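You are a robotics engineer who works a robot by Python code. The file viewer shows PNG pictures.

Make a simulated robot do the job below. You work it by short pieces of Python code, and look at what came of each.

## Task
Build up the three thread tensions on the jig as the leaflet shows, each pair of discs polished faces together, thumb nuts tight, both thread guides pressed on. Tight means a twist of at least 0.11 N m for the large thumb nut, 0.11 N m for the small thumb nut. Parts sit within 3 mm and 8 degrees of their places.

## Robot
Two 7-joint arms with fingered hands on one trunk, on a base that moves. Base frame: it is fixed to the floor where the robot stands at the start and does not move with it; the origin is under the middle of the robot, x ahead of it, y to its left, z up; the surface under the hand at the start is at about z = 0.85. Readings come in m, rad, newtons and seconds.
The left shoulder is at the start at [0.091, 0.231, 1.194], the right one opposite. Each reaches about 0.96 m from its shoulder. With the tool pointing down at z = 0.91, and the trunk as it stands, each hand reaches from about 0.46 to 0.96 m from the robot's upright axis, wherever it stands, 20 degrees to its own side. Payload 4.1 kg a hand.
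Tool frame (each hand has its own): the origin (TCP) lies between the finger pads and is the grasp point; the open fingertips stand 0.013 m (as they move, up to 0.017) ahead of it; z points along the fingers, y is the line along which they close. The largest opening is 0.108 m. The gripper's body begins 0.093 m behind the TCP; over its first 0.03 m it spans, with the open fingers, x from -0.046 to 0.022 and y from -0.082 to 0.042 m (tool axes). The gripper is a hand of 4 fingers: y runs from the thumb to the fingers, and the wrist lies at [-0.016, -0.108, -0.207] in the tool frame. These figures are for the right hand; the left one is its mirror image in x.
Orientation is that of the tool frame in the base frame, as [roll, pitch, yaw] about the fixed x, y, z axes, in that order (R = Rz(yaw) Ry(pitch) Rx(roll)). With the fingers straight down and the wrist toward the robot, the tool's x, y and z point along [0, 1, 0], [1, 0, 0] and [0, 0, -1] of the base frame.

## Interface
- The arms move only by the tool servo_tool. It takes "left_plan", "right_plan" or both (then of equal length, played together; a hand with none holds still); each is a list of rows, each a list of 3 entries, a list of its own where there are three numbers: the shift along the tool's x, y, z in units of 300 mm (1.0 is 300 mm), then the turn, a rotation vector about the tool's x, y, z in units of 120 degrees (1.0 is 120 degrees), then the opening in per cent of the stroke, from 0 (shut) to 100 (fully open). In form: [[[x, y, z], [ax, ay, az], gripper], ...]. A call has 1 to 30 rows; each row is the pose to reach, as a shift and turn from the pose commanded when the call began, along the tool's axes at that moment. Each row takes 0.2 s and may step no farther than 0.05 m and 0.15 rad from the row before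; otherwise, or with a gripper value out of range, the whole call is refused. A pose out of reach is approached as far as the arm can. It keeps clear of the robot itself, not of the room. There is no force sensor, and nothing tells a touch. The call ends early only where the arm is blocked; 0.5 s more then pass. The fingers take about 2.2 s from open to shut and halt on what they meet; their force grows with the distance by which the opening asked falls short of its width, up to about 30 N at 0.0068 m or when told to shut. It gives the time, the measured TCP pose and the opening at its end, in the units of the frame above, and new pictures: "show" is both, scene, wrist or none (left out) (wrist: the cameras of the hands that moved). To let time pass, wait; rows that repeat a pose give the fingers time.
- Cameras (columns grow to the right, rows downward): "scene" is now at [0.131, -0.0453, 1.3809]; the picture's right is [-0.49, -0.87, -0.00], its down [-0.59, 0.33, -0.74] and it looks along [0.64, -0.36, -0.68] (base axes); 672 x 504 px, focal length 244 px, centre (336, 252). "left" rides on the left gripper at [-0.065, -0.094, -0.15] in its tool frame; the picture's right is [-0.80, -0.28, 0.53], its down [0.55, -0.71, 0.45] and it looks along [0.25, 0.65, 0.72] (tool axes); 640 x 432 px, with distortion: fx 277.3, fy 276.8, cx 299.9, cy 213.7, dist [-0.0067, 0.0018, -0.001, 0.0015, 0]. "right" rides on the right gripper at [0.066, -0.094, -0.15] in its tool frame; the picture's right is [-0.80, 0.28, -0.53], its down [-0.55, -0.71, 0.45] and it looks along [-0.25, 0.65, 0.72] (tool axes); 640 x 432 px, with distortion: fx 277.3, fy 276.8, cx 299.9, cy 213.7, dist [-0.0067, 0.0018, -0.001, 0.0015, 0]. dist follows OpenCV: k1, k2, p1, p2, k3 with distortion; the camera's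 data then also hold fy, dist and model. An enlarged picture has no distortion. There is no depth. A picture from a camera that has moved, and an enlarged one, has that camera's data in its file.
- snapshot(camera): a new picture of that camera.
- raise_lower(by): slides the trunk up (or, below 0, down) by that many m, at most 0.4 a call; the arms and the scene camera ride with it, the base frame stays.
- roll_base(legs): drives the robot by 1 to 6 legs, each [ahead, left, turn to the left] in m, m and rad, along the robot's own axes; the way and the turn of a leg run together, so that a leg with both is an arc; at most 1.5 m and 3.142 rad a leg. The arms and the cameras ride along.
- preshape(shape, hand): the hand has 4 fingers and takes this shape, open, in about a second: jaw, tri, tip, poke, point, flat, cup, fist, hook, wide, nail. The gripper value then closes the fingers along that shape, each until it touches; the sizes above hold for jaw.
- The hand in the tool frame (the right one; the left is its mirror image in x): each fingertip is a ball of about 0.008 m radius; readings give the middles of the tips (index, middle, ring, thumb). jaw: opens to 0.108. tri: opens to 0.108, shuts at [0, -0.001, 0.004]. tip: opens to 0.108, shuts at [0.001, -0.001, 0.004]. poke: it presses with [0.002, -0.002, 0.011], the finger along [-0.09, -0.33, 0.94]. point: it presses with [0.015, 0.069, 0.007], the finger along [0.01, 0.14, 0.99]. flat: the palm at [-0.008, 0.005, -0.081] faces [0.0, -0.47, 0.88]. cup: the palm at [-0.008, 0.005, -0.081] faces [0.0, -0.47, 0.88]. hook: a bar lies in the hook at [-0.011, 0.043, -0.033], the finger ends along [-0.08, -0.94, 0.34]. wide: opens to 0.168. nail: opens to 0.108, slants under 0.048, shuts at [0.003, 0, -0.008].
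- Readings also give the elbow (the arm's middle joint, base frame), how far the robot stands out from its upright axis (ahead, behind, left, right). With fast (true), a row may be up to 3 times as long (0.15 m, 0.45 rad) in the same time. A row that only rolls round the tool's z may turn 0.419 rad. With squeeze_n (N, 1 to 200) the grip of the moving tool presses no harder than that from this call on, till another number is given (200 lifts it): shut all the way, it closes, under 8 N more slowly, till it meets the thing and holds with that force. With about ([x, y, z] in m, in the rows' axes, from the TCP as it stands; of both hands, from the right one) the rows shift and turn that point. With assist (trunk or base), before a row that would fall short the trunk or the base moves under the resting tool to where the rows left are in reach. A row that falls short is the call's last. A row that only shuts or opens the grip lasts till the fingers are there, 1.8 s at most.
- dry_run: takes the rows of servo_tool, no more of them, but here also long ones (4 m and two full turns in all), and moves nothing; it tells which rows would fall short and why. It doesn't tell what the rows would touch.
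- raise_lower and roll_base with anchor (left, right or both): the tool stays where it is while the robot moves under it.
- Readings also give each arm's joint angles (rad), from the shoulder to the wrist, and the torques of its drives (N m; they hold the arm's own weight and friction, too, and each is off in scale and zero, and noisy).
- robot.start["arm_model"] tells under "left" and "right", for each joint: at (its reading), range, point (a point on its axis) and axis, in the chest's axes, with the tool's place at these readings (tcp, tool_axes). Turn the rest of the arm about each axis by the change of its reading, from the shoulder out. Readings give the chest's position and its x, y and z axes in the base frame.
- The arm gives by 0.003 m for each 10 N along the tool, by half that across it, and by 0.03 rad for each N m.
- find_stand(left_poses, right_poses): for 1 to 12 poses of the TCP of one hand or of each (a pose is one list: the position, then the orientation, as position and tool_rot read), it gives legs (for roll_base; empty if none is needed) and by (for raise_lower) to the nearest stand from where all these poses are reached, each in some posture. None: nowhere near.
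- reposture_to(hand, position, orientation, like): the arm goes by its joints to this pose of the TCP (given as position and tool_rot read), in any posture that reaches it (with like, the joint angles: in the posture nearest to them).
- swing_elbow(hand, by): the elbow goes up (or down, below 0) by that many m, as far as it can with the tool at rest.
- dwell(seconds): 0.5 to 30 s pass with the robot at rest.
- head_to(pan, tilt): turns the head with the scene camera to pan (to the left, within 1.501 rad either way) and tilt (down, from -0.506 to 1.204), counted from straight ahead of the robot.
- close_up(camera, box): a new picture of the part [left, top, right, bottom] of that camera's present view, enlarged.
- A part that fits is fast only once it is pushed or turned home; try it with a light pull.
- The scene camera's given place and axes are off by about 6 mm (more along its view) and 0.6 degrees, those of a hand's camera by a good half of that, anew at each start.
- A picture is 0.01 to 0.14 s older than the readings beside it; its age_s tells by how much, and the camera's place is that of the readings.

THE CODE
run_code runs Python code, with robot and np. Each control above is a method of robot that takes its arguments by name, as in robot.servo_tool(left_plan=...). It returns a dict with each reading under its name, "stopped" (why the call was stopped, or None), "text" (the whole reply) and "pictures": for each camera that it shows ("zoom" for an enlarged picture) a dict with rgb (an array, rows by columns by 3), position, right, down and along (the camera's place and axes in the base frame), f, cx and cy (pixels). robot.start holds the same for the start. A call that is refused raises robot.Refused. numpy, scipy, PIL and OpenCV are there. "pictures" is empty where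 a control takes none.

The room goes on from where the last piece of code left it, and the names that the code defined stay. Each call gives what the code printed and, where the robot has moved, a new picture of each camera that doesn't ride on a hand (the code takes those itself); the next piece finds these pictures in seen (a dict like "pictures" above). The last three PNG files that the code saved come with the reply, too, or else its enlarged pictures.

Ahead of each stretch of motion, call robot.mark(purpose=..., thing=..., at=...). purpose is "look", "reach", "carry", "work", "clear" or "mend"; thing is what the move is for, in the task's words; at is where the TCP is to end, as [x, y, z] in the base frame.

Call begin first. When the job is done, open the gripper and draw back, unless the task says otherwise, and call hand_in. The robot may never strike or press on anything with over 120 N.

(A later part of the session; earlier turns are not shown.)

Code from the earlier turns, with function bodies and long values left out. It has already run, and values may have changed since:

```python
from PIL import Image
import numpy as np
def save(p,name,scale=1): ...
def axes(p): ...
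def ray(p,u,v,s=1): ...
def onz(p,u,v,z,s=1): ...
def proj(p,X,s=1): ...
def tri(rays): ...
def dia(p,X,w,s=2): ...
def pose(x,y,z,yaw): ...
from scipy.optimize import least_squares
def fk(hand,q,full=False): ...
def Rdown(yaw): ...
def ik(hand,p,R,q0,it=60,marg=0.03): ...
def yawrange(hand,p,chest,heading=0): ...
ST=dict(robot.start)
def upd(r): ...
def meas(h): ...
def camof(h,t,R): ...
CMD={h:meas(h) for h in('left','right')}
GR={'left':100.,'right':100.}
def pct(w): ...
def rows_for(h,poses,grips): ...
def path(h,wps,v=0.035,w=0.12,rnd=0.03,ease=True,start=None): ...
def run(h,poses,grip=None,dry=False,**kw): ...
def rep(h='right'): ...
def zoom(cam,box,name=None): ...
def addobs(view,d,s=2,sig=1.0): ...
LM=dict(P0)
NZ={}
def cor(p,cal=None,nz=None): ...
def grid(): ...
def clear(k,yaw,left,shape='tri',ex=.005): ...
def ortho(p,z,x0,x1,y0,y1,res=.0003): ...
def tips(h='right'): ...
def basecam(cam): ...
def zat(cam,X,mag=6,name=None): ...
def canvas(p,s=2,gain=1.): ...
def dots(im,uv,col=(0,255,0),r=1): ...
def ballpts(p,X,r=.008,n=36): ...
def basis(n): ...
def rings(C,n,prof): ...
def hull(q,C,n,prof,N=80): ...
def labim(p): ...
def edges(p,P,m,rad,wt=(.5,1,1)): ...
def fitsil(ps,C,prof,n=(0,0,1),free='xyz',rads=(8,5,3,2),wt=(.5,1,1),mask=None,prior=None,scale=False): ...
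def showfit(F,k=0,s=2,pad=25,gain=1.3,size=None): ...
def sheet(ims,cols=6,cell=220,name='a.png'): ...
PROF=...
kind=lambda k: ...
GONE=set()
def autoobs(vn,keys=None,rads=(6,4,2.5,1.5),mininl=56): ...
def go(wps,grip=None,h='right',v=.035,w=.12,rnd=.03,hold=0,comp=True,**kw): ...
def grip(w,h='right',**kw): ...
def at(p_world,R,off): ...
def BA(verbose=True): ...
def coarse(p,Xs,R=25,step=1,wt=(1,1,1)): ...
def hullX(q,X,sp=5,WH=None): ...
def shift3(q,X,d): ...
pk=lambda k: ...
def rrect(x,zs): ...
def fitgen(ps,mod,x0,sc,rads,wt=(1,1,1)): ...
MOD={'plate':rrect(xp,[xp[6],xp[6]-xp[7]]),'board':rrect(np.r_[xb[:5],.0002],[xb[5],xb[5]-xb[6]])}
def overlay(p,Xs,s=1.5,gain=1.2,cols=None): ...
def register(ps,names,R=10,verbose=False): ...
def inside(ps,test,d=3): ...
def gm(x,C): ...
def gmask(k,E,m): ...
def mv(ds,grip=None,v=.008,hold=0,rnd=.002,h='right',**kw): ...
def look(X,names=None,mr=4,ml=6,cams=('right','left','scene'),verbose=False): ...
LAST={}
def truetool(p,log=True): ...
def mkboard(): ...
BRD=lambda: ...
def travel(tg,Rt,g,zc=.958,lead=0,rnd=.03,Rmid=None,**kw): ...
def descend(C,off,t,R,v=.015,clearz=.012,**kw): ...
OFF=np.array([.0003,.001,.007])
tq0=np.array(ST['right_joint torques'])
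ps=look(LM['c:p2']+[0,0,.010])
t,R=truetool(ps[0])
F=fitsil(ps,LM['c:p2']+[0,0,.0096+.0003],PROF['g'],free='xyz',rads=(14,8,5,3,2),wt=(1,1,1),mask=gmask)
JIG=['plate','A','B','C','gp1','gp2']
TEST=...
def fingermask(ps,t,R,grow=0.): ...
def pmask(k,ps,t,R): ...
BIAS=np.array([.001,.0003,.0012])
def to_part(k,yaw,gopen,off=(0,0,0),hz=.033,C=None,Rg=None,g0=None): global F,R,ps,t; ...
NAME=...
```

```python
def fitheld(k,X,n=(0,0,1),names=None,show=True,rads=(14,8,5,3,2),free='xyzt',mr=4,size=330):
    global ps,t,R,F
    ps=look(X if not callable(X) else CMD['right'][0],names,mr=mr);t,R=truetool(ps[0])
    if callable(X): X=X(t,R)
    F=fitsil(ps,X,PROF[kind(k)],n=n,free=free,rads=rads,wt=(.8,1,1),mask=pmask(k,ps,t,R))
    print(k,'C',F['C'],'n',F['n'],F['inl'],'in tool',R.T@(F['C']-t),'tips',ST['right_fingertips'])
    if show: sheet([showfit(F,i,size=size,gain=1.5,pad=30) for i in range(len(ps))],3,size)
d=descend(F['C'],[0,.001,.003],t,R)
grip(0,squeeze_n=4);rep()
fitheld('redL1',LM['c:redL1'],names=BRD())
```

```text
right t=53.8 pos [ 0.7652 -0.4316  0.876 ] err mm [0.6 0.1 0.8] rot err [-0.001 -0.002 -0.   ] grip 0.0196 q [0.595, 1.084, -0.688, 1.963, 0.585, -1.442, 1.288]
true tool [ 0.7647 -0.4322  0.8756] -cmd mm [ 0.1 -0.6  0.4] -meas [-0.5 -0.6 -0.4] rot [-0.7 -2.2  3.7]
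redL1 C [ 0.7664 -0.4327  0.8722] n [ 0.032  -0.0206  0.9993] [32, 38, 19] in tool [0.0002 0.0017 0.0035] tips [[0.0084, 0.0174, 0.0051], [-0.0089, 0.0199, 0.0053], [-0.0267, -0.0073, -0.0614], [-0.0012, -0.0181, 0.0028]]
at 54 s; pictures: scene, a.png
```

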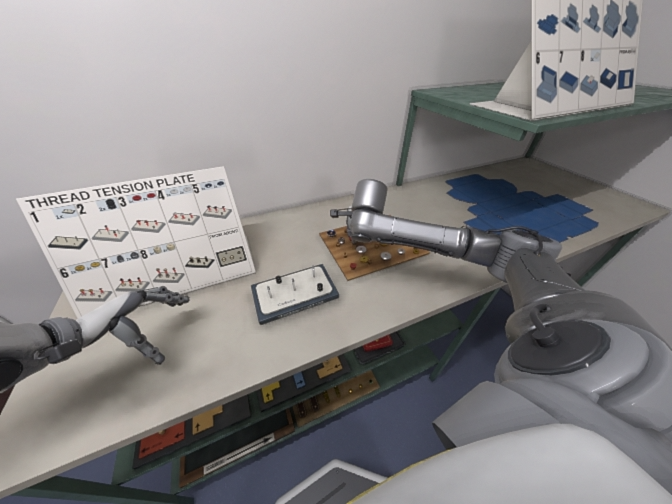

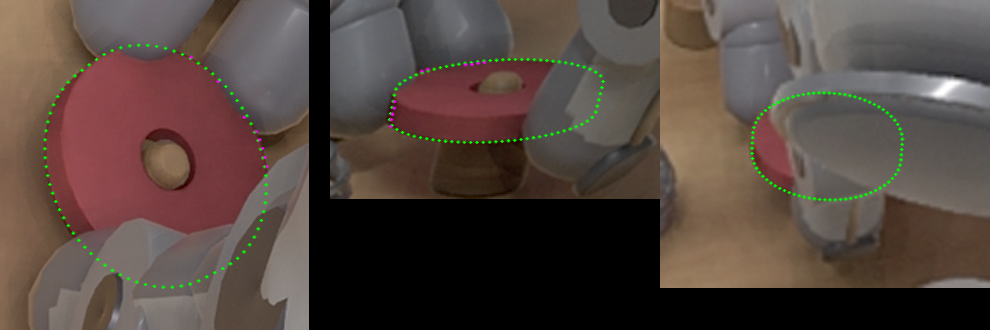

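```python
ZT=.0449;BIASJ=np.array([.0007,.0009,.0004])
HB=dict(redL=.002,redS=.002,silL=.0003,silS=.0003,bluL=.0034,bluS=.0034,brL=.004,brS=.0037)
def to_stud(k,s,yaw=35,gap=.004,zc=.952,Rp=None):
    global OFF,NT
    OFF=R.T@(F['C']-t);NT=R.T@F['n'];GONE.add(k)
    Rp=Rdown(np.radians(yaw)) if Rp is None else Rp;top=LM['c:'+s]+[0,0,ZT]
    hov=at(top+[0,0,HB[kind(k)]+gap],Rp,OFF)-BIASJ
    robot.mark(purpose='carry',thing=NAME[kind(k)],at=(hov-[0,0,.035]).tolist())
    travel(hov,Rp,None,zc=zc);rep()
    fitheld(k,lambda t,R:t+R@OFF,Rp@NT);print('to stud top mm',((F['C']-top)*1e3).round(1))
to_stud('redL1','A')
```

```text
right t=57.3 pos [ 0.6559 -0.1209  0.9319] err mm [ 0.   0.5 -0.4] rot err [ 0.002  0.001 -0.004] grip 0.0211 q [0.853, 0.822, -0.887, 2.349, 0.775, -1.447, 0.873]
true tool [ 0.6552 -0.12    0.9326] -cmd mm [-0.6  1.5  0.3] -meas [-0.7  0.9  0.7] rot [-0.7  1.1 -3.1]
redL1 C [ 0.6565 -0.1186  0.9299] n [0.0102 0.018  0.9998] [17, 49, 28] in tool [0.0004 0.0018 0.0026] tips [[0.0104, 0.0177, 0.0036], [-0.01, 0.0199, 0.0042], [-0.0276, -0.0058, -0.0671], [-0.0012, -0.0181, 0.0028]]
to stud top mm [-1.4  0.7  6.8]
at 57 s; pictures: scene, a.png
```

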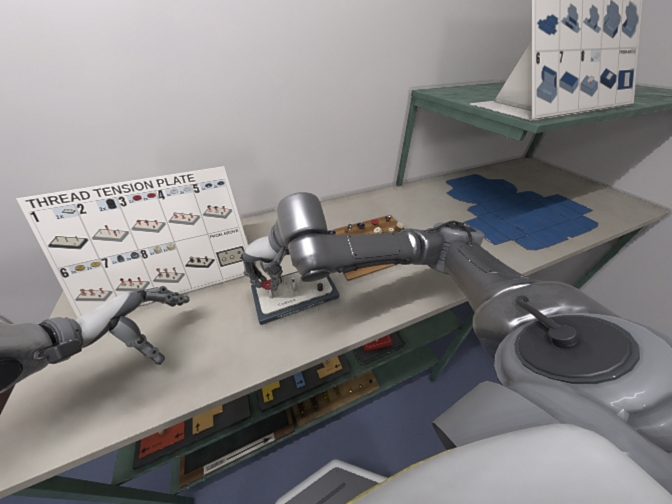

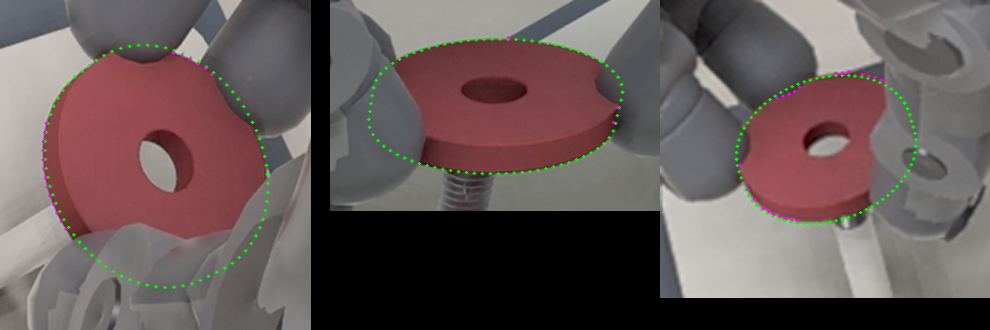

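```python
def thread(k,s,depth,v=.004,**kw):
    top=LM['c:'+s]+[0,0,ZT];d=top-F['C'];hb=HB[kind(k)]
    d[:2]+=.5*hb*F['n'][:2]
    mv([[d[0],d[1],min(-.0005,d[2]+hb+.0025)],[d[0],d[1],d[2]-depth]],v=v,**kw);rep()
    off=R.T@(F['C']-t);fitheld(k,lambda t,R:t+R@off,F['n']);print('to stud top mm',((F['C']-top)*1e3).round(1))
thread('redL1','A',.006)
```

```text
right t=58.8 pos [ 0.6578 -0.1214  0.9192] err mm [ 0.6  0.8 -0.3] rot err [ 0.003 -0.    -0.004] grip 0.0216 q [0.827, 0.82, -0.901, 2.335, 0.747, -1.424, 0.859]
true tool [ 0.6571 -0.1216  0.9197] -cmd mm [-0.1  0.5  0.2] -meas [-0.7 -0.2  0.5] rot [ 2.3 -0.3 -2. ]
redL1 C [ 0.6582 -0.12    0.9169] n [0.0155 0.0079 0.9998] [29, 49, 46] in tool [0.0007 0.0018 0.0028] tips [[0.0104, 0.0177, 0.0036], [-0.01, 0.0199, 0.0042], [-0.0276, -0.0058, -0.0671], [-0.0012, -0.0181, 0.0028]]
to stud top mm [ 0.3 -0.6 -6.3]
at 59 s; pictures: scene, a.png
```

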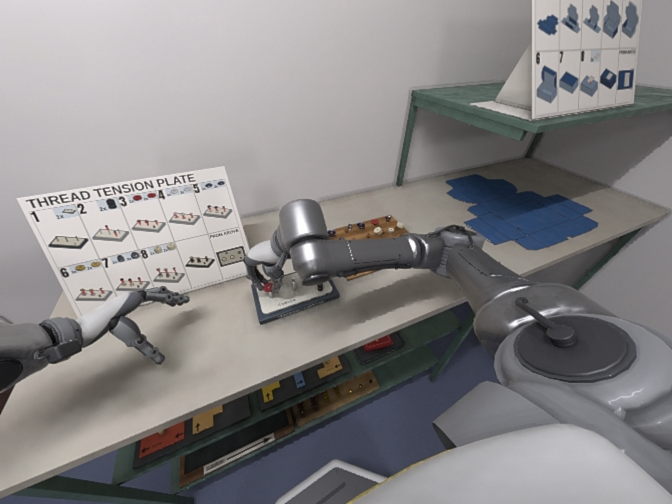

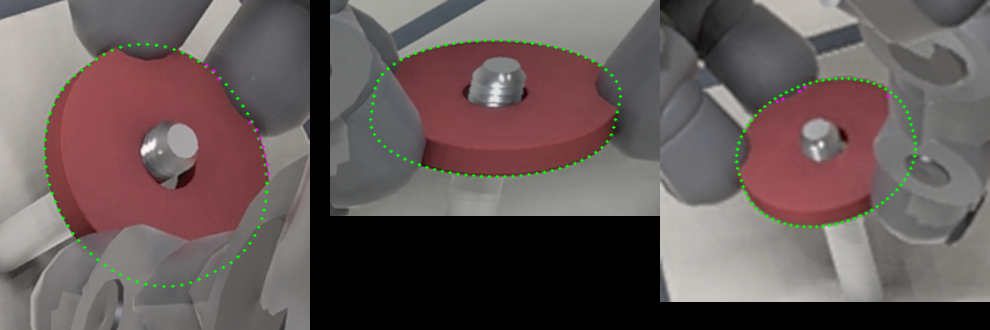

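```python
def lower_release(k,s,hc,gopen,v=.01):
    tgt=LM['c:'+s]+[0,0,hc];d=tgt-F['C']
    mv([[d[0],d[1],min(0,max(d[2],-.004))],d],v=v)
    robot.mark(purpose='clear',thing=NAME[kind(k)],at=(CMD['right'][0]+[0,0,.07]).tolist())
    grip(gopen);rep()
def stacks(name='b.png',keys='ABC'):
    ims=[]
    for s in keys:
        X=LM['c:'+s]+[0,0,.02];p=zat('left',X,6);u,v=proj(cor(p),X).astype(int);u=np.clip(u,150,490);v=np.clip(v,150,282);ims.append(canvas(dict(rgb=p['rgb'][v-150:v+150,u-150:u+150]),1.2,1.5))
    X=LM['c:B']+[0,0,.015];p=zat('scene',X,6);u,v=proj(cor(p),X).astype(int);ims.append(canvas(dict(rgb=p['rgb'][max(0,v-200):v+200,u-200:u+200]),.9,1.1))
    sheet(ims,4,360,name)
lower_release('redL1','A',.0115,.036)
to_part('redL2',10,.037,(0,.001,.003))
stacks()
```

```text
right t=61.5 pos [ 0.6591 -0.1212  0.8921] err mm [ 2.2  0.3 -0.3] rot err [ 0.003 -0.001 -0.003] grip 0.0346 q [0.78, 0.806, -0.932, 2.307, 0.681, -1.384, 0.84]
right t=66.2 pos [ 0.8115 -0.5475  0.9076] err mm [3.  2.1 0.7] rot err [-0.001 -0.003  0.003] grip 0.0363 q [0.644, 1.23, -0.553, 1.585, 1.206, -1.012, 0.234]
true tool [ 0.8113 -0.5478  0.9079] -cmd mm [2.8 1.8 1. ] -meas [-0.2 -0.3  0.3] rot [-4.1 -2.1  1.2]
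redL2 [ 0.8102 -0.5486  0.8721] [-0.3419  0.5633  0.    ] [44, 80, 48] in tool [-0.0004 -0.0013  0.0358] [[0.0091, 0.0253, 0.0035], [-0.0091, 0.026, 0.0038], [-0.0277, -0.0076, -0.0598], [-0.0025, -0.0267, 0.0036]]
at 66 s; pictures: scene, b.png
```

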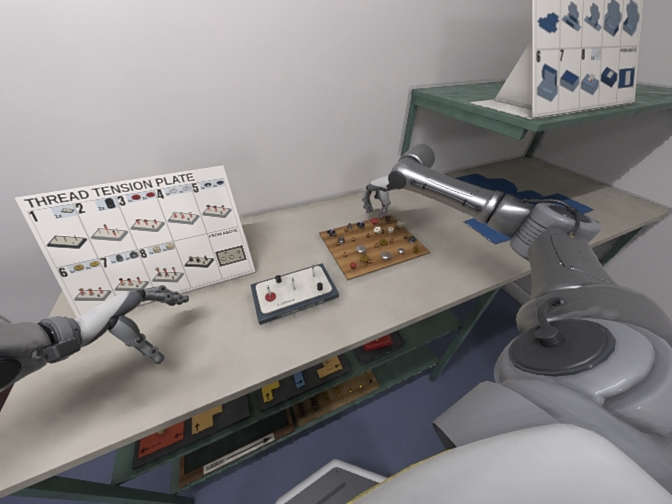

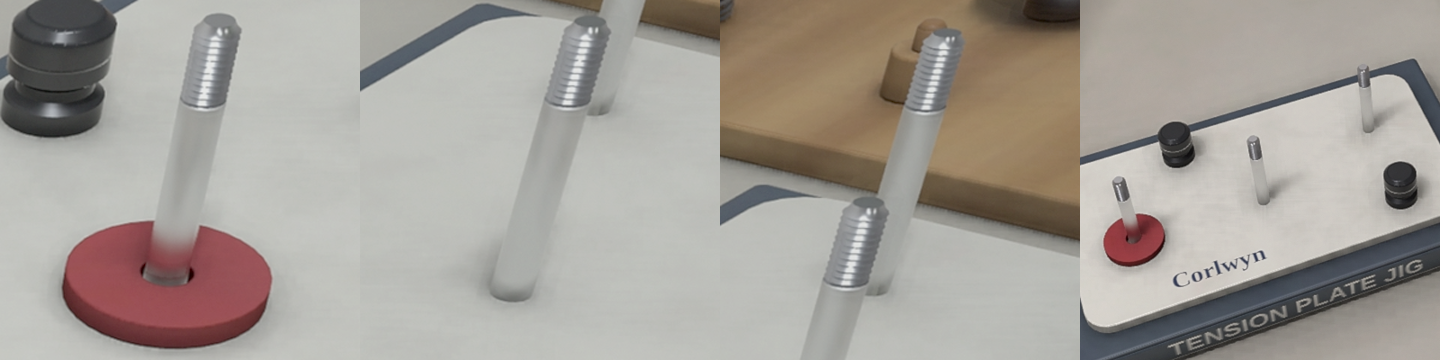

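```python
B0=np.array([.0004,-.0003,.0008]);BJ=np.array([.0005,.0007,.0005]);KP=.4
def descend(C,off,t,R,v=.015,clearz=.012,**kw):
    te=CMD['right'][0]+B0+KP*(t-CMD['right'][0]-B0);d=C-R@np.array(off)-te;ax=R[:,2]
    mv([d-ax*min(clearz,d@ax),d],v=v,rnd=.006,**kw);return d
def thread(k,s,depth,v=.004,**kw):
    top=LM['c:'+s]+[0,0,ZT];e=t-CMD['right'][0]-BJ;d=top-(F['C']-(1-KP)*e);hb=HB[kind(k)]
    d[:2]+=.5*hb*F['n'][:2]
    mv([[d[0],d[1],min(-.0005,d[2]+hb+.0025)],[d[0],d[1],d[2]-depth]],v=v,**kw);rep()
    off=R.T@(F['C']-t);fitheld(k,lambda t,R:t+R@off,F['n']);print('to stud top mm',((F['C']-top)*1e3).round(1))
BIAS=np.array([.0008,0,.0008]);BIASJ=BJ
def take(k,off=(0,.001,.003),sq=4,show=False):
    descend(F['C'],off,t,R);grip(0,squeeze_n=sq);rep()
    fitheld(k,F['C'],F['n'],names=BRD(),show=show)
take('redL2')
assert abs(ST['right_grip_width']-.021)<.004 and F['n'][2]>.99
to_stud('redL2','B')
```

```text
right t=68.8 pos [ 0.8098 -0.549   0.8753] err mm [2.  0.3 1.1] rot err [-0.001 -0.003  0.003] grip 0.0221 q [0.606, 1.201, -0.565, 1.567, 1.171, -0.965, 0.229]
true tool [ 0.8099 -0.548   0.8754] -cmd mm [2.1 1.3 1.2] -meas [0.1 1.  0.1] rot [-2.9 -1.8  2.5]
redL2 C [ 0.8106 -0.5484  0.8724] n [ 0.0361 -0.0021  0.9993] [30, 50, 36] in tool [-0.0006  0.0006  0.003 ] tips [[0.0084, 0.0165, 0.0043], [-0.0086, 0.0194, 0.0035], [-0.0273, -0.0076, -0.0646], [-0.0016, -0.0193, 0.0031]]
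right t=73.3 pos [ 0.6504 -0.1804  0.9314] err mm [ 0.   1.1 -0.3] rot err [-0.    -0.001 -0.003] grip 0.0228 q [0.752, 0.969, -0.789, 2.395, 0.845, -1.372, 0.78]
true tool [ 0.6502 -0.1803  0.9313] -cmd mm [-0.1  1.2 -0.4] -meas [-0.2  0.1 -0.1] rot [-0.1 -0.8 -1.2]
redL2 C [ 0.6509 -0.1805  0.9285] n [-0.0264  0.0334  0.9991] [35, 49, 46] in tool [-0.0006  0.0005  0.0028] tips [[0.0104, 0.0167, 0.0042], [-0.01, 0.0195, 0.0037], [-0.0268, -0.0054, -0.0681], [-0.0016, -0.0193, 0.0031]]
to stud top mm [-0.8  0.4  5.3]
at 73 s; pictures: scene, a.png
```

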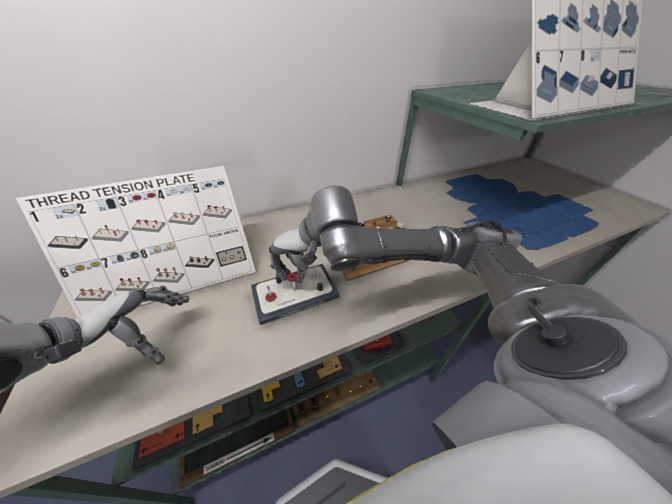

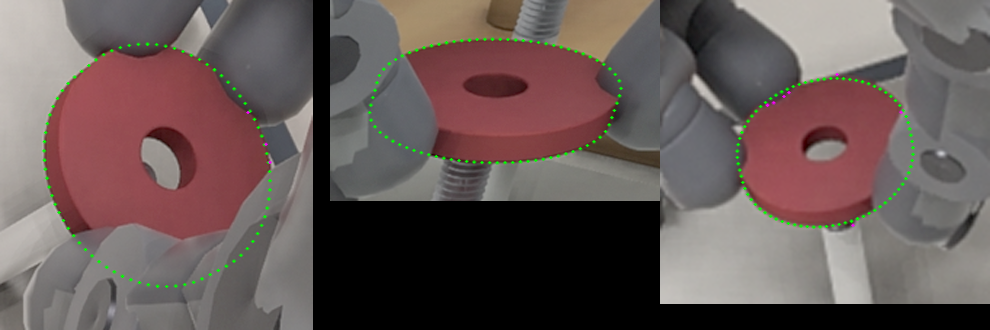

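```python
KP=.6
def onstud(s,depth):
    d=F['C']-LM['c:'+s]-[0,0,ZT];assert np.hypot(*d[:2])<.0014 and abs(d[2]+depth)<.0025 and F['n'][2]>.985,(d,F['n'])
thread('redL2','B',.006);onstud('B',.006)
lower_release('redL2','B',.0115,.036)
to_part('redS',25,.029,(0,.001,.003),g0=.036)
stacks()
```

```text
right t=74.8 pos [ 0.6517 -0.1818  0.9209] err mm [ 0.9 -0.1  0.9] rot err [-0.001 -0.    -0.003] grip 0.0221 q [0.733, 0.965, -0.798, 2.388, 0.822, -1.356, 0.771]
true tool [ 0.6509 -0.1815  0.9214] -cmd mm [0.1 0.2 1.4] -meas [-0.8  0.3  0.5] rot [-2.6 -0.7 -1.7]
redL2 C [ 0.6515 -0.1816  0.9186] n [0.0023 0.0096 1.    ] [37, 51, 50] in tool [-0.0005  0.0004  0.0028] tips [[0.0104, 0.0167, 0.0042], [-0.0085, 0.0184, 0.0034], [-0.0268, -0.0054, -0.0681], [-0.0016, -0.0193, 0.0031]]
to stud top mm [-0.2 -0.7 -4.6]
right t=77.8 pos [ 0.651  -0.1812  0.8916] err mm [-0.  -0.2  0.4] rot err [ 0.001  0.    -0.003] grip 0.0337 q [0.681, 0.942, -0.833, 2.356, 0.749, -1.316, 0.75]
right t=80.9 pos [ 0.6572 -0.3678  0.906 ] err mm [-0.5 -1.8 -1.3] rot err [ 0.002 -0.001 -0.002] grip 0.0294 q [0.396, 1.347, -0.529, 2.304, 0.988, -1.03, 0.602]
true tool [ 0.6587 -0.3674  0.9052] -cmd mm [ 1.  -1.4 -2.1] -meas [ 1.5  0.4 -0.8] rot [ 0.6 -0.8 -2. ]
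redS [ 0.6596 -0.3656  0.8721] [ 0.1633 -0.1103  0.    ] [68, 80, 80] in tool [0.0012 0.0015 0.0331] [[0.0093, 0.0214, 0.0034], [-0.0095, 0.0232, 0.0035], [-0.0271, -0.0086, -0.0589], [-0.0015, -0.0224, 0.0033]]
at 81 s; pictures: scene, a.png, b.png
```

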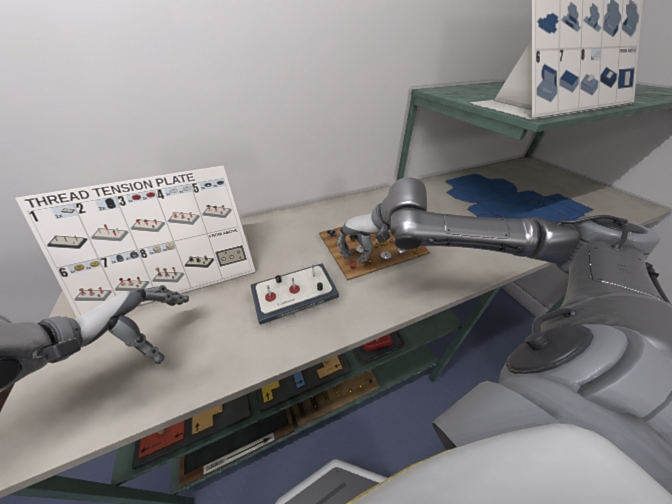

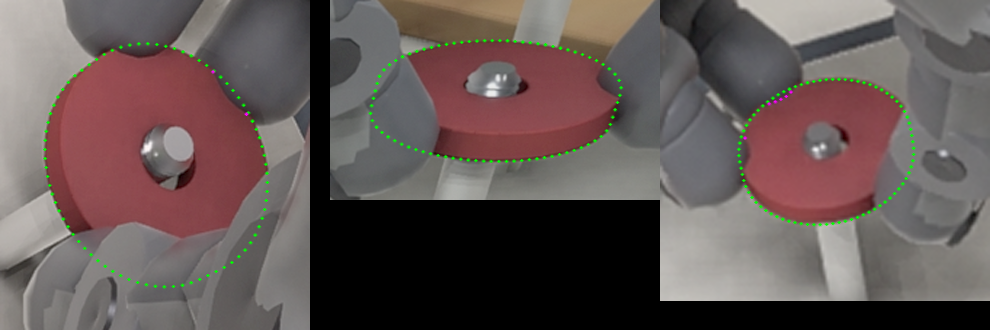

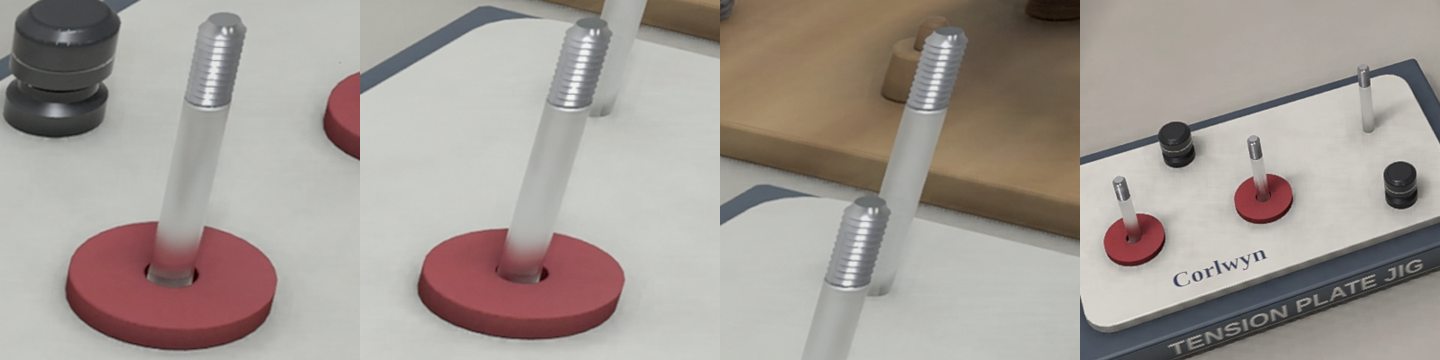

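```python
take('redS')
assert abs(ST['right_grip_width']-.012)<.005 and F['n'][2]>.99
to_stud('redS','C')
```

```text
right t=83.5 pos [ 0.6606 -0.3642  0.8755] err mm [ 2.7  0.9 -0.6] rot err [ 0.002 -0.001 -0.002] grip 0.0102 q [0.363, 1.299, -0.564, 2.276, 0.911, -1.011, 0.597]
true tool [ 0.6604 -0.3648  0.8756] -cmd mm [ 2.5  0.3 -0.4] -meas [-0.2 -0.6  0.1] rot [ 1.4  0.2 -1.9]
redS C [ 0.6588 -0.3663  0.8724] n [-0.0292 -0.0199  0.9994] [26, 28, 35] in tool [-0.0007 -0.0021  0.0032] tips [[0.0104, 0.0072, 0.0044], [-0.0092, 0.0128, 0.004], [-0.0269, -0.0077, -0.0598], [0.0012, -0.0165, 0.0031]]
right t=85.7 pos [ 0.6703 -0.2436  0.9339] err mm [-0.1  0.2  2. ] rot err [-0.003 -0.001  0.   ] grip 0.0103 q [0.689, 1.11, -0.693, 2.335, 0.974, -1.241, 0.632]
true tool [ 0.671  -0.2435  0.9337] -cmd mm [0.6 0.3 1.9] -meas [ 0.7  0.1 -0.2] rot [-3.8 -0.4  1.6]
redS C [ 0.6706 -0.2452  0.929 ] n [-0.0979 -0.0904  0.9911] [25, 27, 33] in tool [-0.0011 -0.0013  0.0047] tips [[0.0104, 0.0072, 0.0044], [-0.0096, 0.0125, 0.0035], [-0.0273, -0.0071, -0.0662], [0.0012, -0.0165, 0.0031]]
to stud top mm [ 0.9 -0.3  5.9]
at 86 s; pictures: scene, a.png
```

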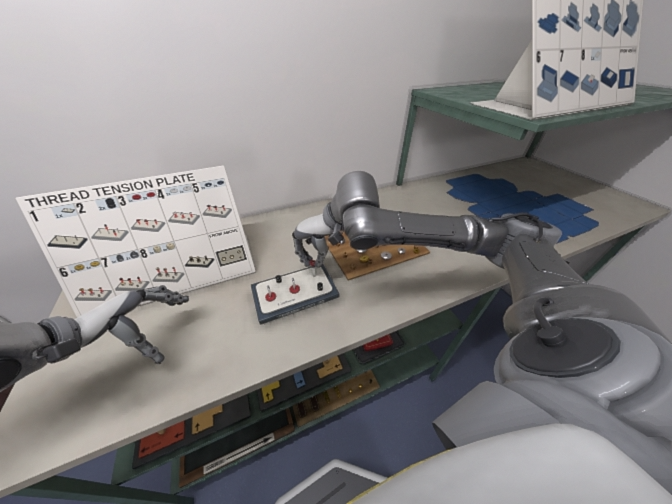

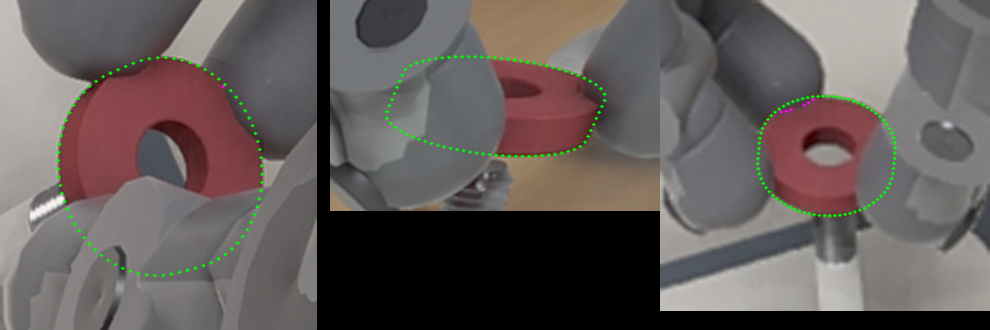

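```python
thread('redS','C',.006)
```

```text
right t=87.2 pos [ 0.6707 -0.2449  0.922 ] err mm [ 1.3 -1.1  1.5] rot err [-0.002  0.001 -0.001] grip 0.0106 q [0.668, 1.101, -0.705, 2.33, 0.944, -1.229, 0.628]
true tool [ 0.6702 -0.2439  0.9214] -cmd mm [ 0.8 -0.1  0.8] -meas [-0.5  1.  -0.6] rot [-3.2 -1.2  0.7]
redS C [ 0.6696 -0.2455  0.917 ] n [-0.0841 -0.0716  0.9939] [29, 23, 39] in tool [-0.001  -0.0014  0.0043] tips [[0.0101, 0.0087, 0.0036], [-0.0096, 0.0125, 0.0035], [-0.0273, -0.0071, -0.0662], [0.0012, -0.0165, 0.0031]]
to stud top mm [ 0.  -0.6 -6.1]
at 87 s; pictures: scene, a.png
```

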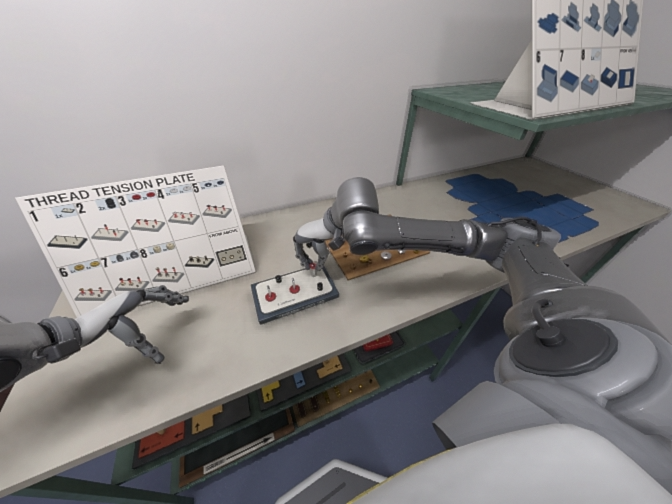

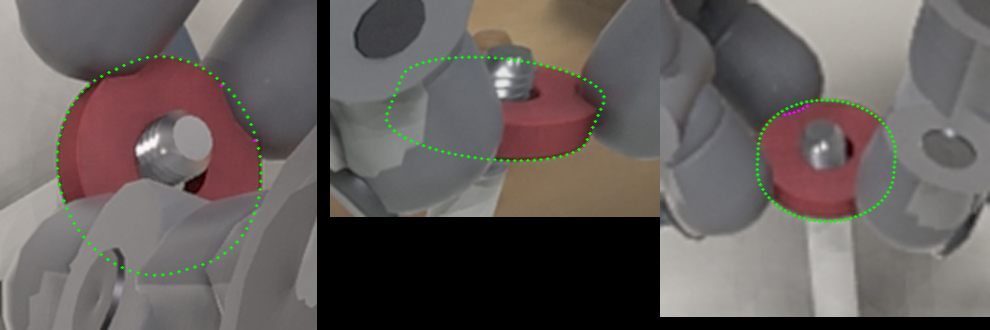

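```python
onstud('C',.006);lower_release('redS','C',.0105,.028)
to_part('silL1',45,.042,(0,.001,.002),g0=.028)
stacks()
```

```text
right t=90.1 pos [ 0.671  -0.2434  0.8951] err mm [ 1.6 -0.2  2.9] rot err [-0.003 -0.001  0.002] grip 0.0264 q [0.623, 1.075, -0.735, 2.306, 0.878, -1.197, 0.614]
right t=92.7 pos [ 0.7095 -0.4251  0.9054] err mm [1.2 2.3 0.6] rot err [ 0.007 -0.    -0.   ] grip 0.041 q [0.517, 1.342, -0.504, 1.963, 1.517, -0.983, -0.166]
true tool [ 0.7102 -0.4254  0.9062] -cmd mm [1.9 2.1 1.3] -meas [ 0.7 -0.3  0.8] rot [ 3.3  0.2 -2.9]
silL1 [ 0.7096 -0.4269  0.8706] [-0.1591 -0.1436  0.    ] [62, 29, 80] in tool [-0.0008 -0.0015  0.0355] [[0.0095, 0.0294, 0.0044], [-0.0096, 0.0274, 0.0057], [-0.0267, -0.0082, -0.0602], [-0.0014, -0.029, 0.0035]]
at 93 s; pictures: scene, b.png
```

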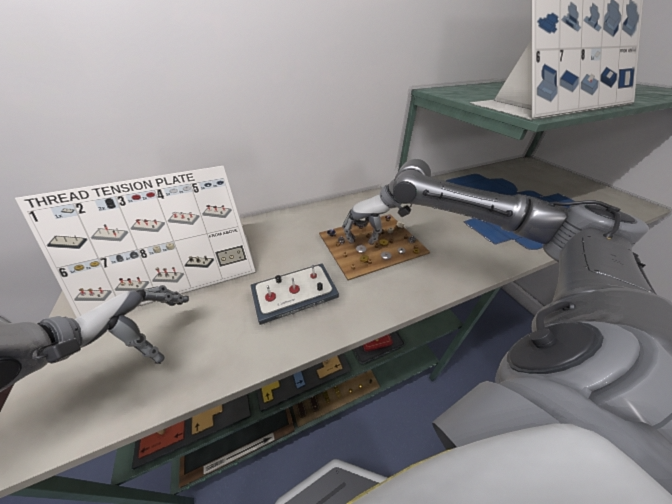

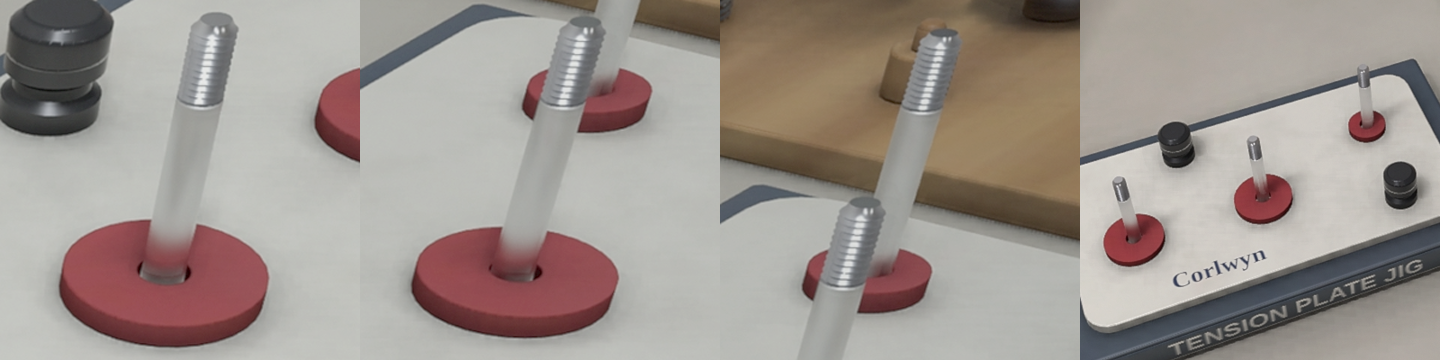

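```python
def take(k,off=(0,.0008,.002),sq=4,show=False,tol=.0013):
    global t,R
    C=F['C'].copy();descend(C,off,t,R)
    p=look(C,BRD(),cams=('right',))[0];t,R=truetool(p);e=C-R@np.array(off)-t;print('before closing, off by (tool)',(R.T@e*1e3).round(1))
    tc,Rc=CMD['right']
    if np.abs(R.T@e).max()>tol: run('right',[(tc+.85*e,Rc)]*2,[GR['right'],0],squeeze_n=sq)
    else: grip(0,squeeze_n=sq)
    rep();fitheld(k,C,F['n'],names=BRD(),show=show)
take('silL1',(0,.0008,.003),show=True)
```

```text
true tool [ 0.7088 -0.4274  0.8746] -cmd mm [1.  1.2 2.1] -meas [0.8 0.1 1.9] rot [ 3.8  0.7 -3. ]
before closing, off by (tool) [-0.2  0.2  0.9]
right t=95.2 pos [ 0.708  -0.4278  0.8728] err mm [0.2 0.8 0.3] rot err [ 0.003 -0.    -0.004] grip 0.0261 q [0.478, 1.312, -0.527, 1.944, 1.475, -0.944, -0.188]
true tool [ 0.7088 -0.4277  0.8742] -cmd mm [1.  0.8 1.7] -meas [0.8 0.1 1.4] rot [ 2.5  0.2 -3.1]
silL1 C [ 0.7082 -0.4266  0.8716] n [0.0152 0.0384 0.9991] [32, 24, 45] in tool [0.0012 0.0004 0.0026] tips [[0.009, 0.0197, 0.0041], [-0.0099, 0.0187, 0.0038], [-0.0272, -0.008, -0.0614], [-0.0014, -0.0207, 0.0026]]
at 95 s; pictures: scene, a.png
```

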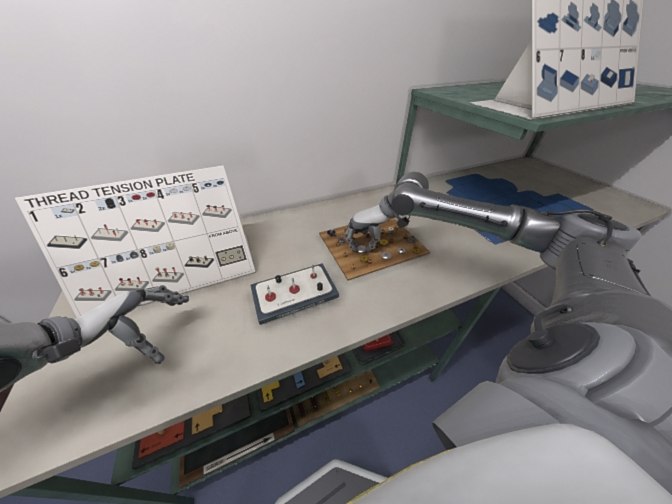

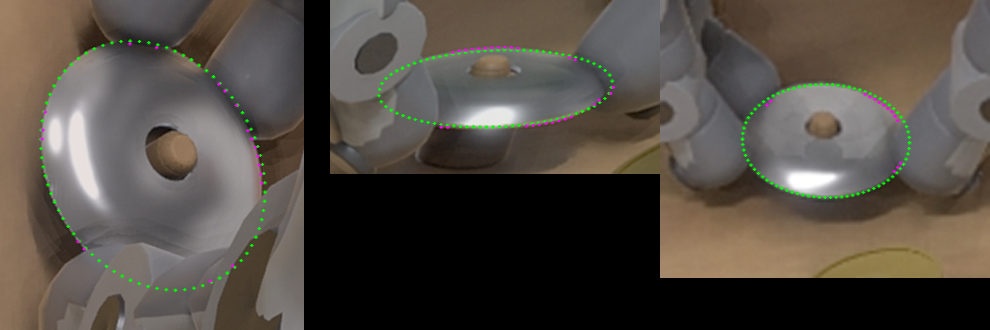

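```python
to_stud('silL1','A',gap=.0045)
```

```text
right t=98.9 pos [ 0.6615 -0.1197  0.9305] err mm [3.8 1.5 0.4] rot err [0.001 0.002 0.005] grip 0.0245 q [0.857, 0.824, -0.883, 2.332, 0.789, -1.435, 0.853]
true tool [ 0.6589 -0.1211  0.9328] -cmd mm [1.2 0.2 2.8] -meas [-2.6 -1.4  2.3] rot [ 0.1 -1.1  7.3]
silL1 C [ 0.6598 -0.1192  0.9284] n [0.0589 0.082  0.9949] [30, 31, 35] in tool [0.0011 0.0017 0.0044] tips [[0.009, 0.0197, 0.0041], [-0.0099, 0.0187, 0.0038], [-0.0265, -0.0057, -0.068], [-0.0014, -0.0207, 0.0026]]
to stud top mm [1.9 0.1 5.3]
at 99 s; pictures: scene, a.png
```

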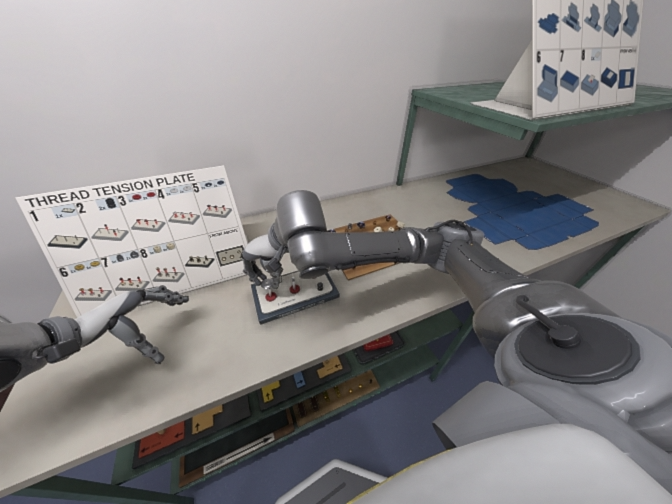

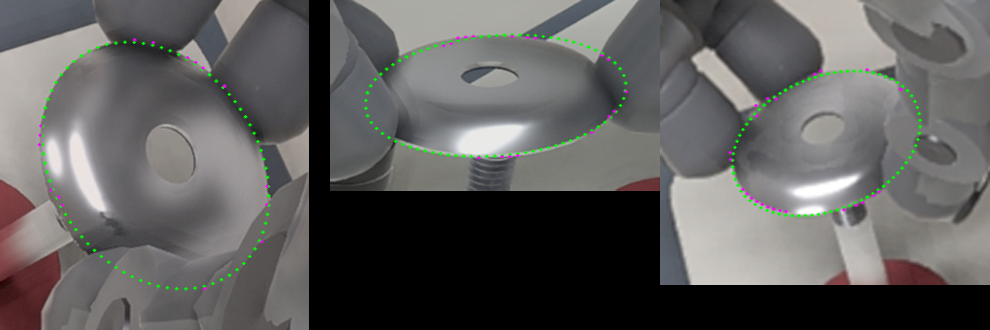

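```python
w=LAST['right'];print(NZ[w['stamp']]*1e3,NZ[LAST['left']['stamp']]*1e3)
Image.fromarray(overlay(w,[MOD[k] for k in JIG],2)[250:,250:1000]).save('a.png')
Image.fromarray(overlay(LAST['left'],[MOD[k] for k in JIG],1.5)).save('b.png')
```

```text
[-1.8907 -0.8336  1.6984 -0.914  -0.3663  0.2602] [ 1.07   -0.5255  0.0201 -1.5341  1.0933 -0.6192]
at 99 s; pictures: a.png, b.png
```

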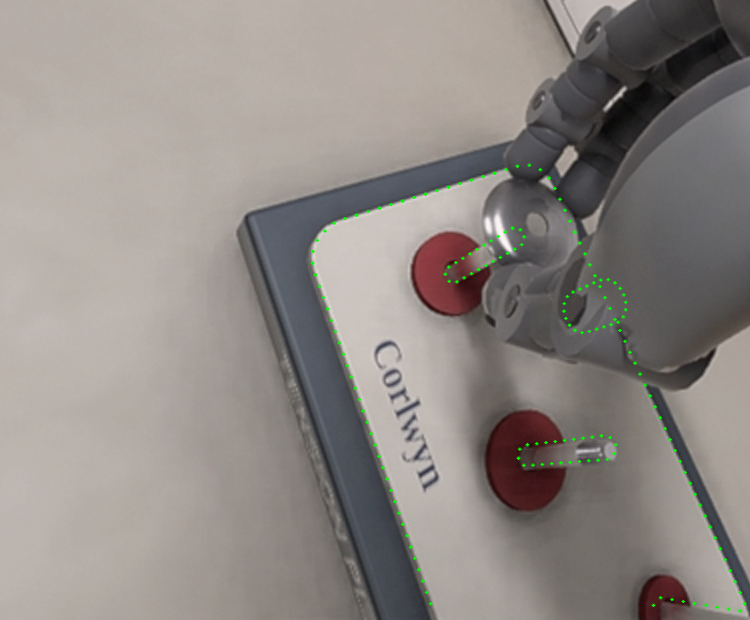

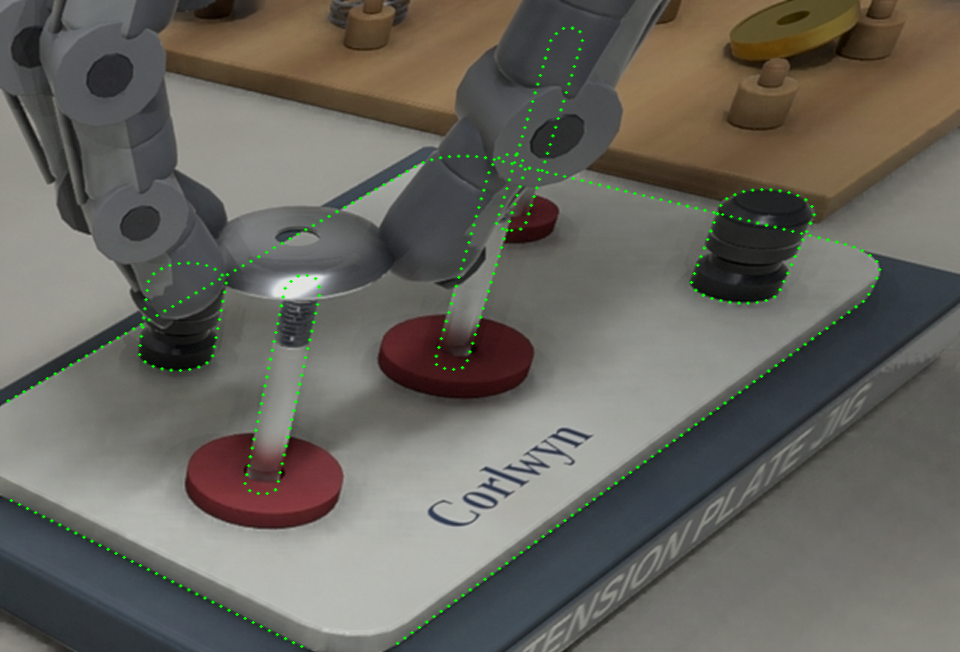

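```python
def fitsil(ps,C,prof,n=(0,0,1),free='xyz',rads=(8,5,3,2),wt=(.5,1,1),mask=None,prior=None,scale=False,hole=None,hmask=None):
    qs=[cor(p) for p in ps];C0=np.array(C,float);a,b,n0=basis(n);x=np.zeros(7);B=np.eye(3)
    if 'v' in free: B=np.array(basis(C0-qs[0]['position'])).T;idx=[0,1]
    else: idx=[i for i,c in enumerate('xyz') if c in free]
    if 't' in free: idx+=[3,4]
    if scale: idx+=[5]
    if 'h' in free: idx+=[6]
    def mod(x,j=0):
        nn=n0+a*x[3]*50+b*x[4]*50;return C0+B@x[:3],nn/np.linalg.norm(nn),([(h*(1+x[6]*100),r+x[5]) for h,r in prof] if j==0 else [hole])
    comps=[(k,0) for k in range(len(ps))]+([(k,1) for k in range(len(ps))] if hole else [])
    for it,rad in enumerate(rads):
        D=[]
        for k,j in comps:
            p,q=ps[k],qs[k];P,m=hull(q,*mod(x,j),N=80 if j==0 else 36);E,g,ok=edges(p,P,m,rad if j==0 else min(rad,6),wt)
            mk=mask if j==0 else hmask
            if mk is not None: ok&=mk(k,E,m)
            if j==1 and it==0 and len(rads)>2: ok&=False
            D.append((E[ok],m[ok],np.minimum(g[ok]/2,1)**.5))
        def f(y,raw=False):
            xx=x.copy();xx[idx]=y*1e-3;X=[rings(*mod(xx,j)) for j in((0,1) if hole else (0,))]
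            o=[((proj(qs[k],X[j])@m.T).max(0)-(E*m).sum(1))*(1 if raw else w) for (k,j),(E,m,w) in zip(comps,D)]
            return o if raw else np.concatenate(o+[y*(.02 if prior is None else prior)])
        s=least_squares(f,x[idx]*1e3,loss='cauchy',f_scale=max(.7,rad/4));x[idx]=s.x*1e-3
    res=f(s.x,True);C,nn,pf=mod(x)
    return dict(C=C,n=nn,prof=pf,dr=x[5],D=D,res=res,inl=[int((np.abs(r)<1).sum()) for r in res],ps=ps,hole=hole)
def showfit(F,k=0,s=2,pad=25,gain=1.3,size=None):
    p=F['ps'][k];q=cor(p);P,m=hull(q,F['C'],F['n'],F['prof']);lo=np.maximum(P.min(0)-pad,0).astype(int);hi=(P.max(0)+pad).astype(int)
    c=p['rgb'][lo[1]:hi[1],lo[0]:hi[0]]
    if size: s=size/max(c.shape[:2])
    im=canvas(dict(rgb=c),s,gain);dots(im,(P-lo)*s,(0,255,0),1);E=F['D'][k][0];bad=np.abs(F['res'][k])>1
    if bad.any(): dots(im,(E[bad]-lo)*s,(255,0,255),1)
    if F.get('hole'): dots(im,(hull(q,F['C'],F['n'],[F['hole']],24)[0]-lo)*s,(0,255,255),1)
    return im
def look(X,names=None,mr=4,ml=6,cams=('right','left','scene'),verbose=False):
    names=names or JIG;out=[]
    for cam in cams:
        p=zat(cam,X,{'right':mr,'left':ml,'scene':6}[cam])
        if cam=='scene': register([p],names,2,verbose)
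        elif cam=='right':
            w=zoom(cam,[0,60,370,432]);ws=[w,p,zoom(cam,[130,180,320,308]),zoom(cam,[180,304,370,432])];register(ws,names,6,verbose);LAST[cam]=w
        else:
            w=zoom(cam,[410,85,560,205]) if names[0]=='plate' else zoom(cam,[400,30,640,130]);register([w,p],names,9,verbose);LAST[cam]=w
        out.append(p)
    return out
# felts as references, from the left and scene views
pl_=[LAST['left'],ps[2]]
for s_,kk in(('A','redL'),('B','redL'),('C','redS')):
    Ff=fitsil(pl_,LM['c:'+s_]+[0,0,.002],PROF[kk],free='xyz',rads=(6,4,2),mask=inside(pl_,TEST['re']));print(s_,(Ff['C']-LM['c:'+s_])*1e3,Ff['inl']);MOD['f'+s_]=rings(Ff['C'],(0,0,1),PROF[kk])
for s_ in'ABC': MOD['t'+s_]=rings(LM['c:'+s_],(0,0,1),[(.0335,.0029),(.0429,.0029),(.0449,.0019)])
JIG=['plate','tA','tB','tC','gp1','gp2','fA','fB']
HOLE=dict(redL=(.002,.0036),redS=(.002,.0036),silL=(.0032,.0036),silS=(.0032,.0036),bluL=(-.0026,.0036),bluS=(-.0026,.0036),brL=(.0015,.0036),brS=(.0018,.0036),nutS=(.007,.0033),nutL=(.007,.0033))
def fitheld(k,X,n=(0,0,1),names=None,show=True,rads=(14,8,5,3,2),free='xyzt',mr=4,size=330,hole=True):
    global ps,t,R,F
    ps=look(X if not callable(X) else CMD['right'][0],names,mr=mr);t,R=truetool(ps[0])
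    if callable(X): X=X(t,R)
    F=fitsil(ps,X,PROF[kind(k)],n=n,free=free,rads=rads,wt=(.8,1,1),mask=pmask(k,ps,t,R),hole=HOLE.get(kind(k)) if hole else None,hmask=fingermask(ps,t,R))
    print(k,'C',F['C'],'n',F['n'],F['inl'],'in tool',R.T@(F['C']-t),'tips',ST['right_fingertips'])
    if show: sheet([showfit(F,i,size=size,gain=1.5,pad=30) for i in range(len(ps))],3,size)
fitheld('silL1',F['C'],F['n'],size=420);print((F['C']-LM['c:A'])*1e3)
```

```text
A [-0.2943  0.5293  1.8049] [71, 73]
B [-0.3241 -0.0146  1.8156] [35, 61]
C [0.2104 1.5285 2.3031] [14, 0]
true tool [ 0.6611 -0.121   0.931 ] -cmd mm [3.3 0.2 0.9] -meas [-0.4 -1.3  0.5] rot [ 2.  -0.2  6.4]
silL1 C [ 0.6605 -0.1195  0.9279] n [0.0371 0.0521 0.998 ] [51, 34, 47, 28, 30, 30] in tool [0.0016 0.0004 0.0031] tips [[0.009, 0.0197, 0.0041], [-0.0099, 0.0187, 0.0038], [-0.0265, -0.0057, -0.068], [-0.0014, -0.0207, 0.0026]]
[ 2.6339 -0.1103 49.6097]
at 99 s; pictures: a.png
```

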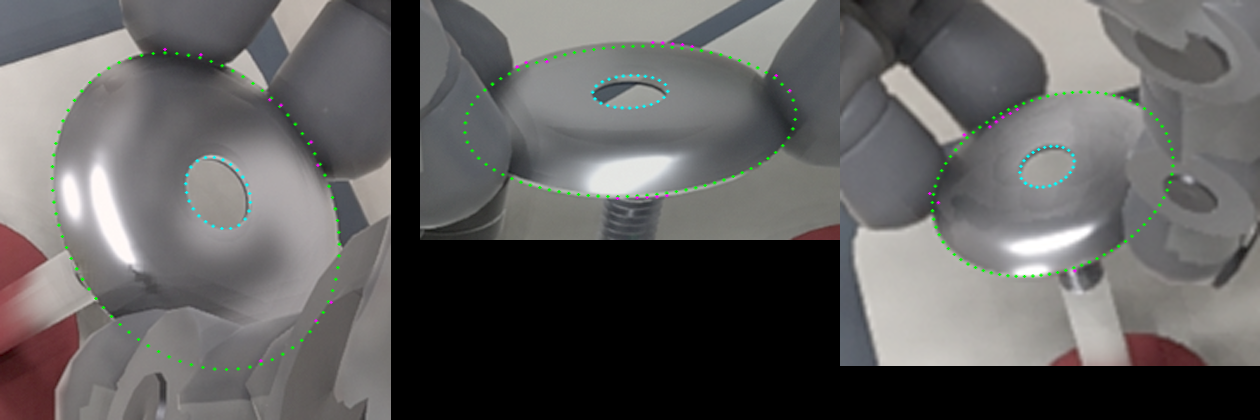

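```python
def align(k,s,tol=.0011,gap=.002,maxit=3):
    top=LM['c:'+s]+[0,0,ZT];hb=HB[kind(k)]
    for i in range(maxit):
        d=top-F['C']
        if np.hypot(*d[:2])<tol: return
        dz=min(0,d[2]+hb+gap)
        mv([[.85*d[0],.85*d[1],dz]]);off=R.T@(F['C']-t);fitheld(k,lambda t,R:t+R@off,F['n']);print('to stud top mm',((F['C']-top)*1e3).round(1))
    assert np.hypot(*(top-F['C'])[:2])<tol
def thread(k,s,depth,v=.004,**kw):
    top=LM['c:'+s]+[0,0,ZT];e=t-CMD['right'][0]-BJ;d=top-(F['C']-np.clip(.2*e,-.0003,.0003));hb=HB[kind(k)]
    mv([[d[0],d[1],min(-.0005,d[2]+hb+.002)],[d[0],d[1],d[2]-depth]],v=v,**kw);rep()
    off=R.T@(F['C']-t);fitheld(k,lambda t,R:t+R@off,F['n']);print('to stud top mm',((F['C']-top)*1e3).round(1))
align('silL1','A',gap=.003);thread('silL1','A',.007)
```

```text
true tool [ 0.6587 -0.122   0.9294] -cmd mm [ 3.3 -0.9  0.7] -meas [-0.9  0.2  1.2] rot [0.6 0.5 4.1]
silL1 C [ 0.6581 -0.1205  0.9262] n [0.0378 0.0526 0.9979] [44, 38, 49, 34, 31, 32] in tool [0.0016 0.0004 0.0032] tips [[0.009, 0.0197, 0.0041], [-0.0099, 0.0187, 0.0038], [-0.0265, -0.0057, -0.068], [-0.0014, -0.0207, 0.0026]]
to stud top mm [ 0.3 -1.1  3.1]
true tool [ 0.6583 -0.1219  0.9296] -cmd mm [ 3.1 -1.7  0.9] -meas [-0.9  0.1  1.1] rot [0.9 0.5 4.1]
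silL1 C [ 0.6578 -0.1204  0.9265] n [0.0293 0.0565 0.998 ] [44, 38, 48, 25, 33, 32] in tool [0.0016 0.0004 0.0031] tips [[0.009, 0.0197, 0.0041], [-0.0099, 0.0187, 0.0038], [-0.0265, -0.0057, -0.068], [-0.0014, -0.0207, 0.0026]]
to stud top mm [-0.  -1.   3.3]
right t=101.4 pos [ 0.6562 -0.1194  0.9182] err mm [ 0.6  0.1 -0.2] rot err [-0.     0.     0.003] grip 0.0245 q [0.833, 0.819, -0.901, 2.337, 0.752, -1.426, 0.855]
true tool [ 0.6568 -0.1206  0.9188] -cmd mm [ 1.2 -1.1  0.4] -meas [ 0.6 -1.2  0.6] rot [0.1 0.5 3.9]
silL1 C [ 0.6569 -0.1192  0.916 ] n [0.0177 0.0724 0.9972] [40, 39, 48, 23, 21, 26] in tool [0.0011 0.0009 0.0028] tips [[0.009, 0.0197, 0.0041], [-0.0099, 0.0187, 0.0038], [-0.0265, -0.0057, -0.068], [-0.0014, -0.0207, 0.0026]]
to stud top mm [-1.   0.2 -7.1]
at 101 s; pictures: scene, a.png
```

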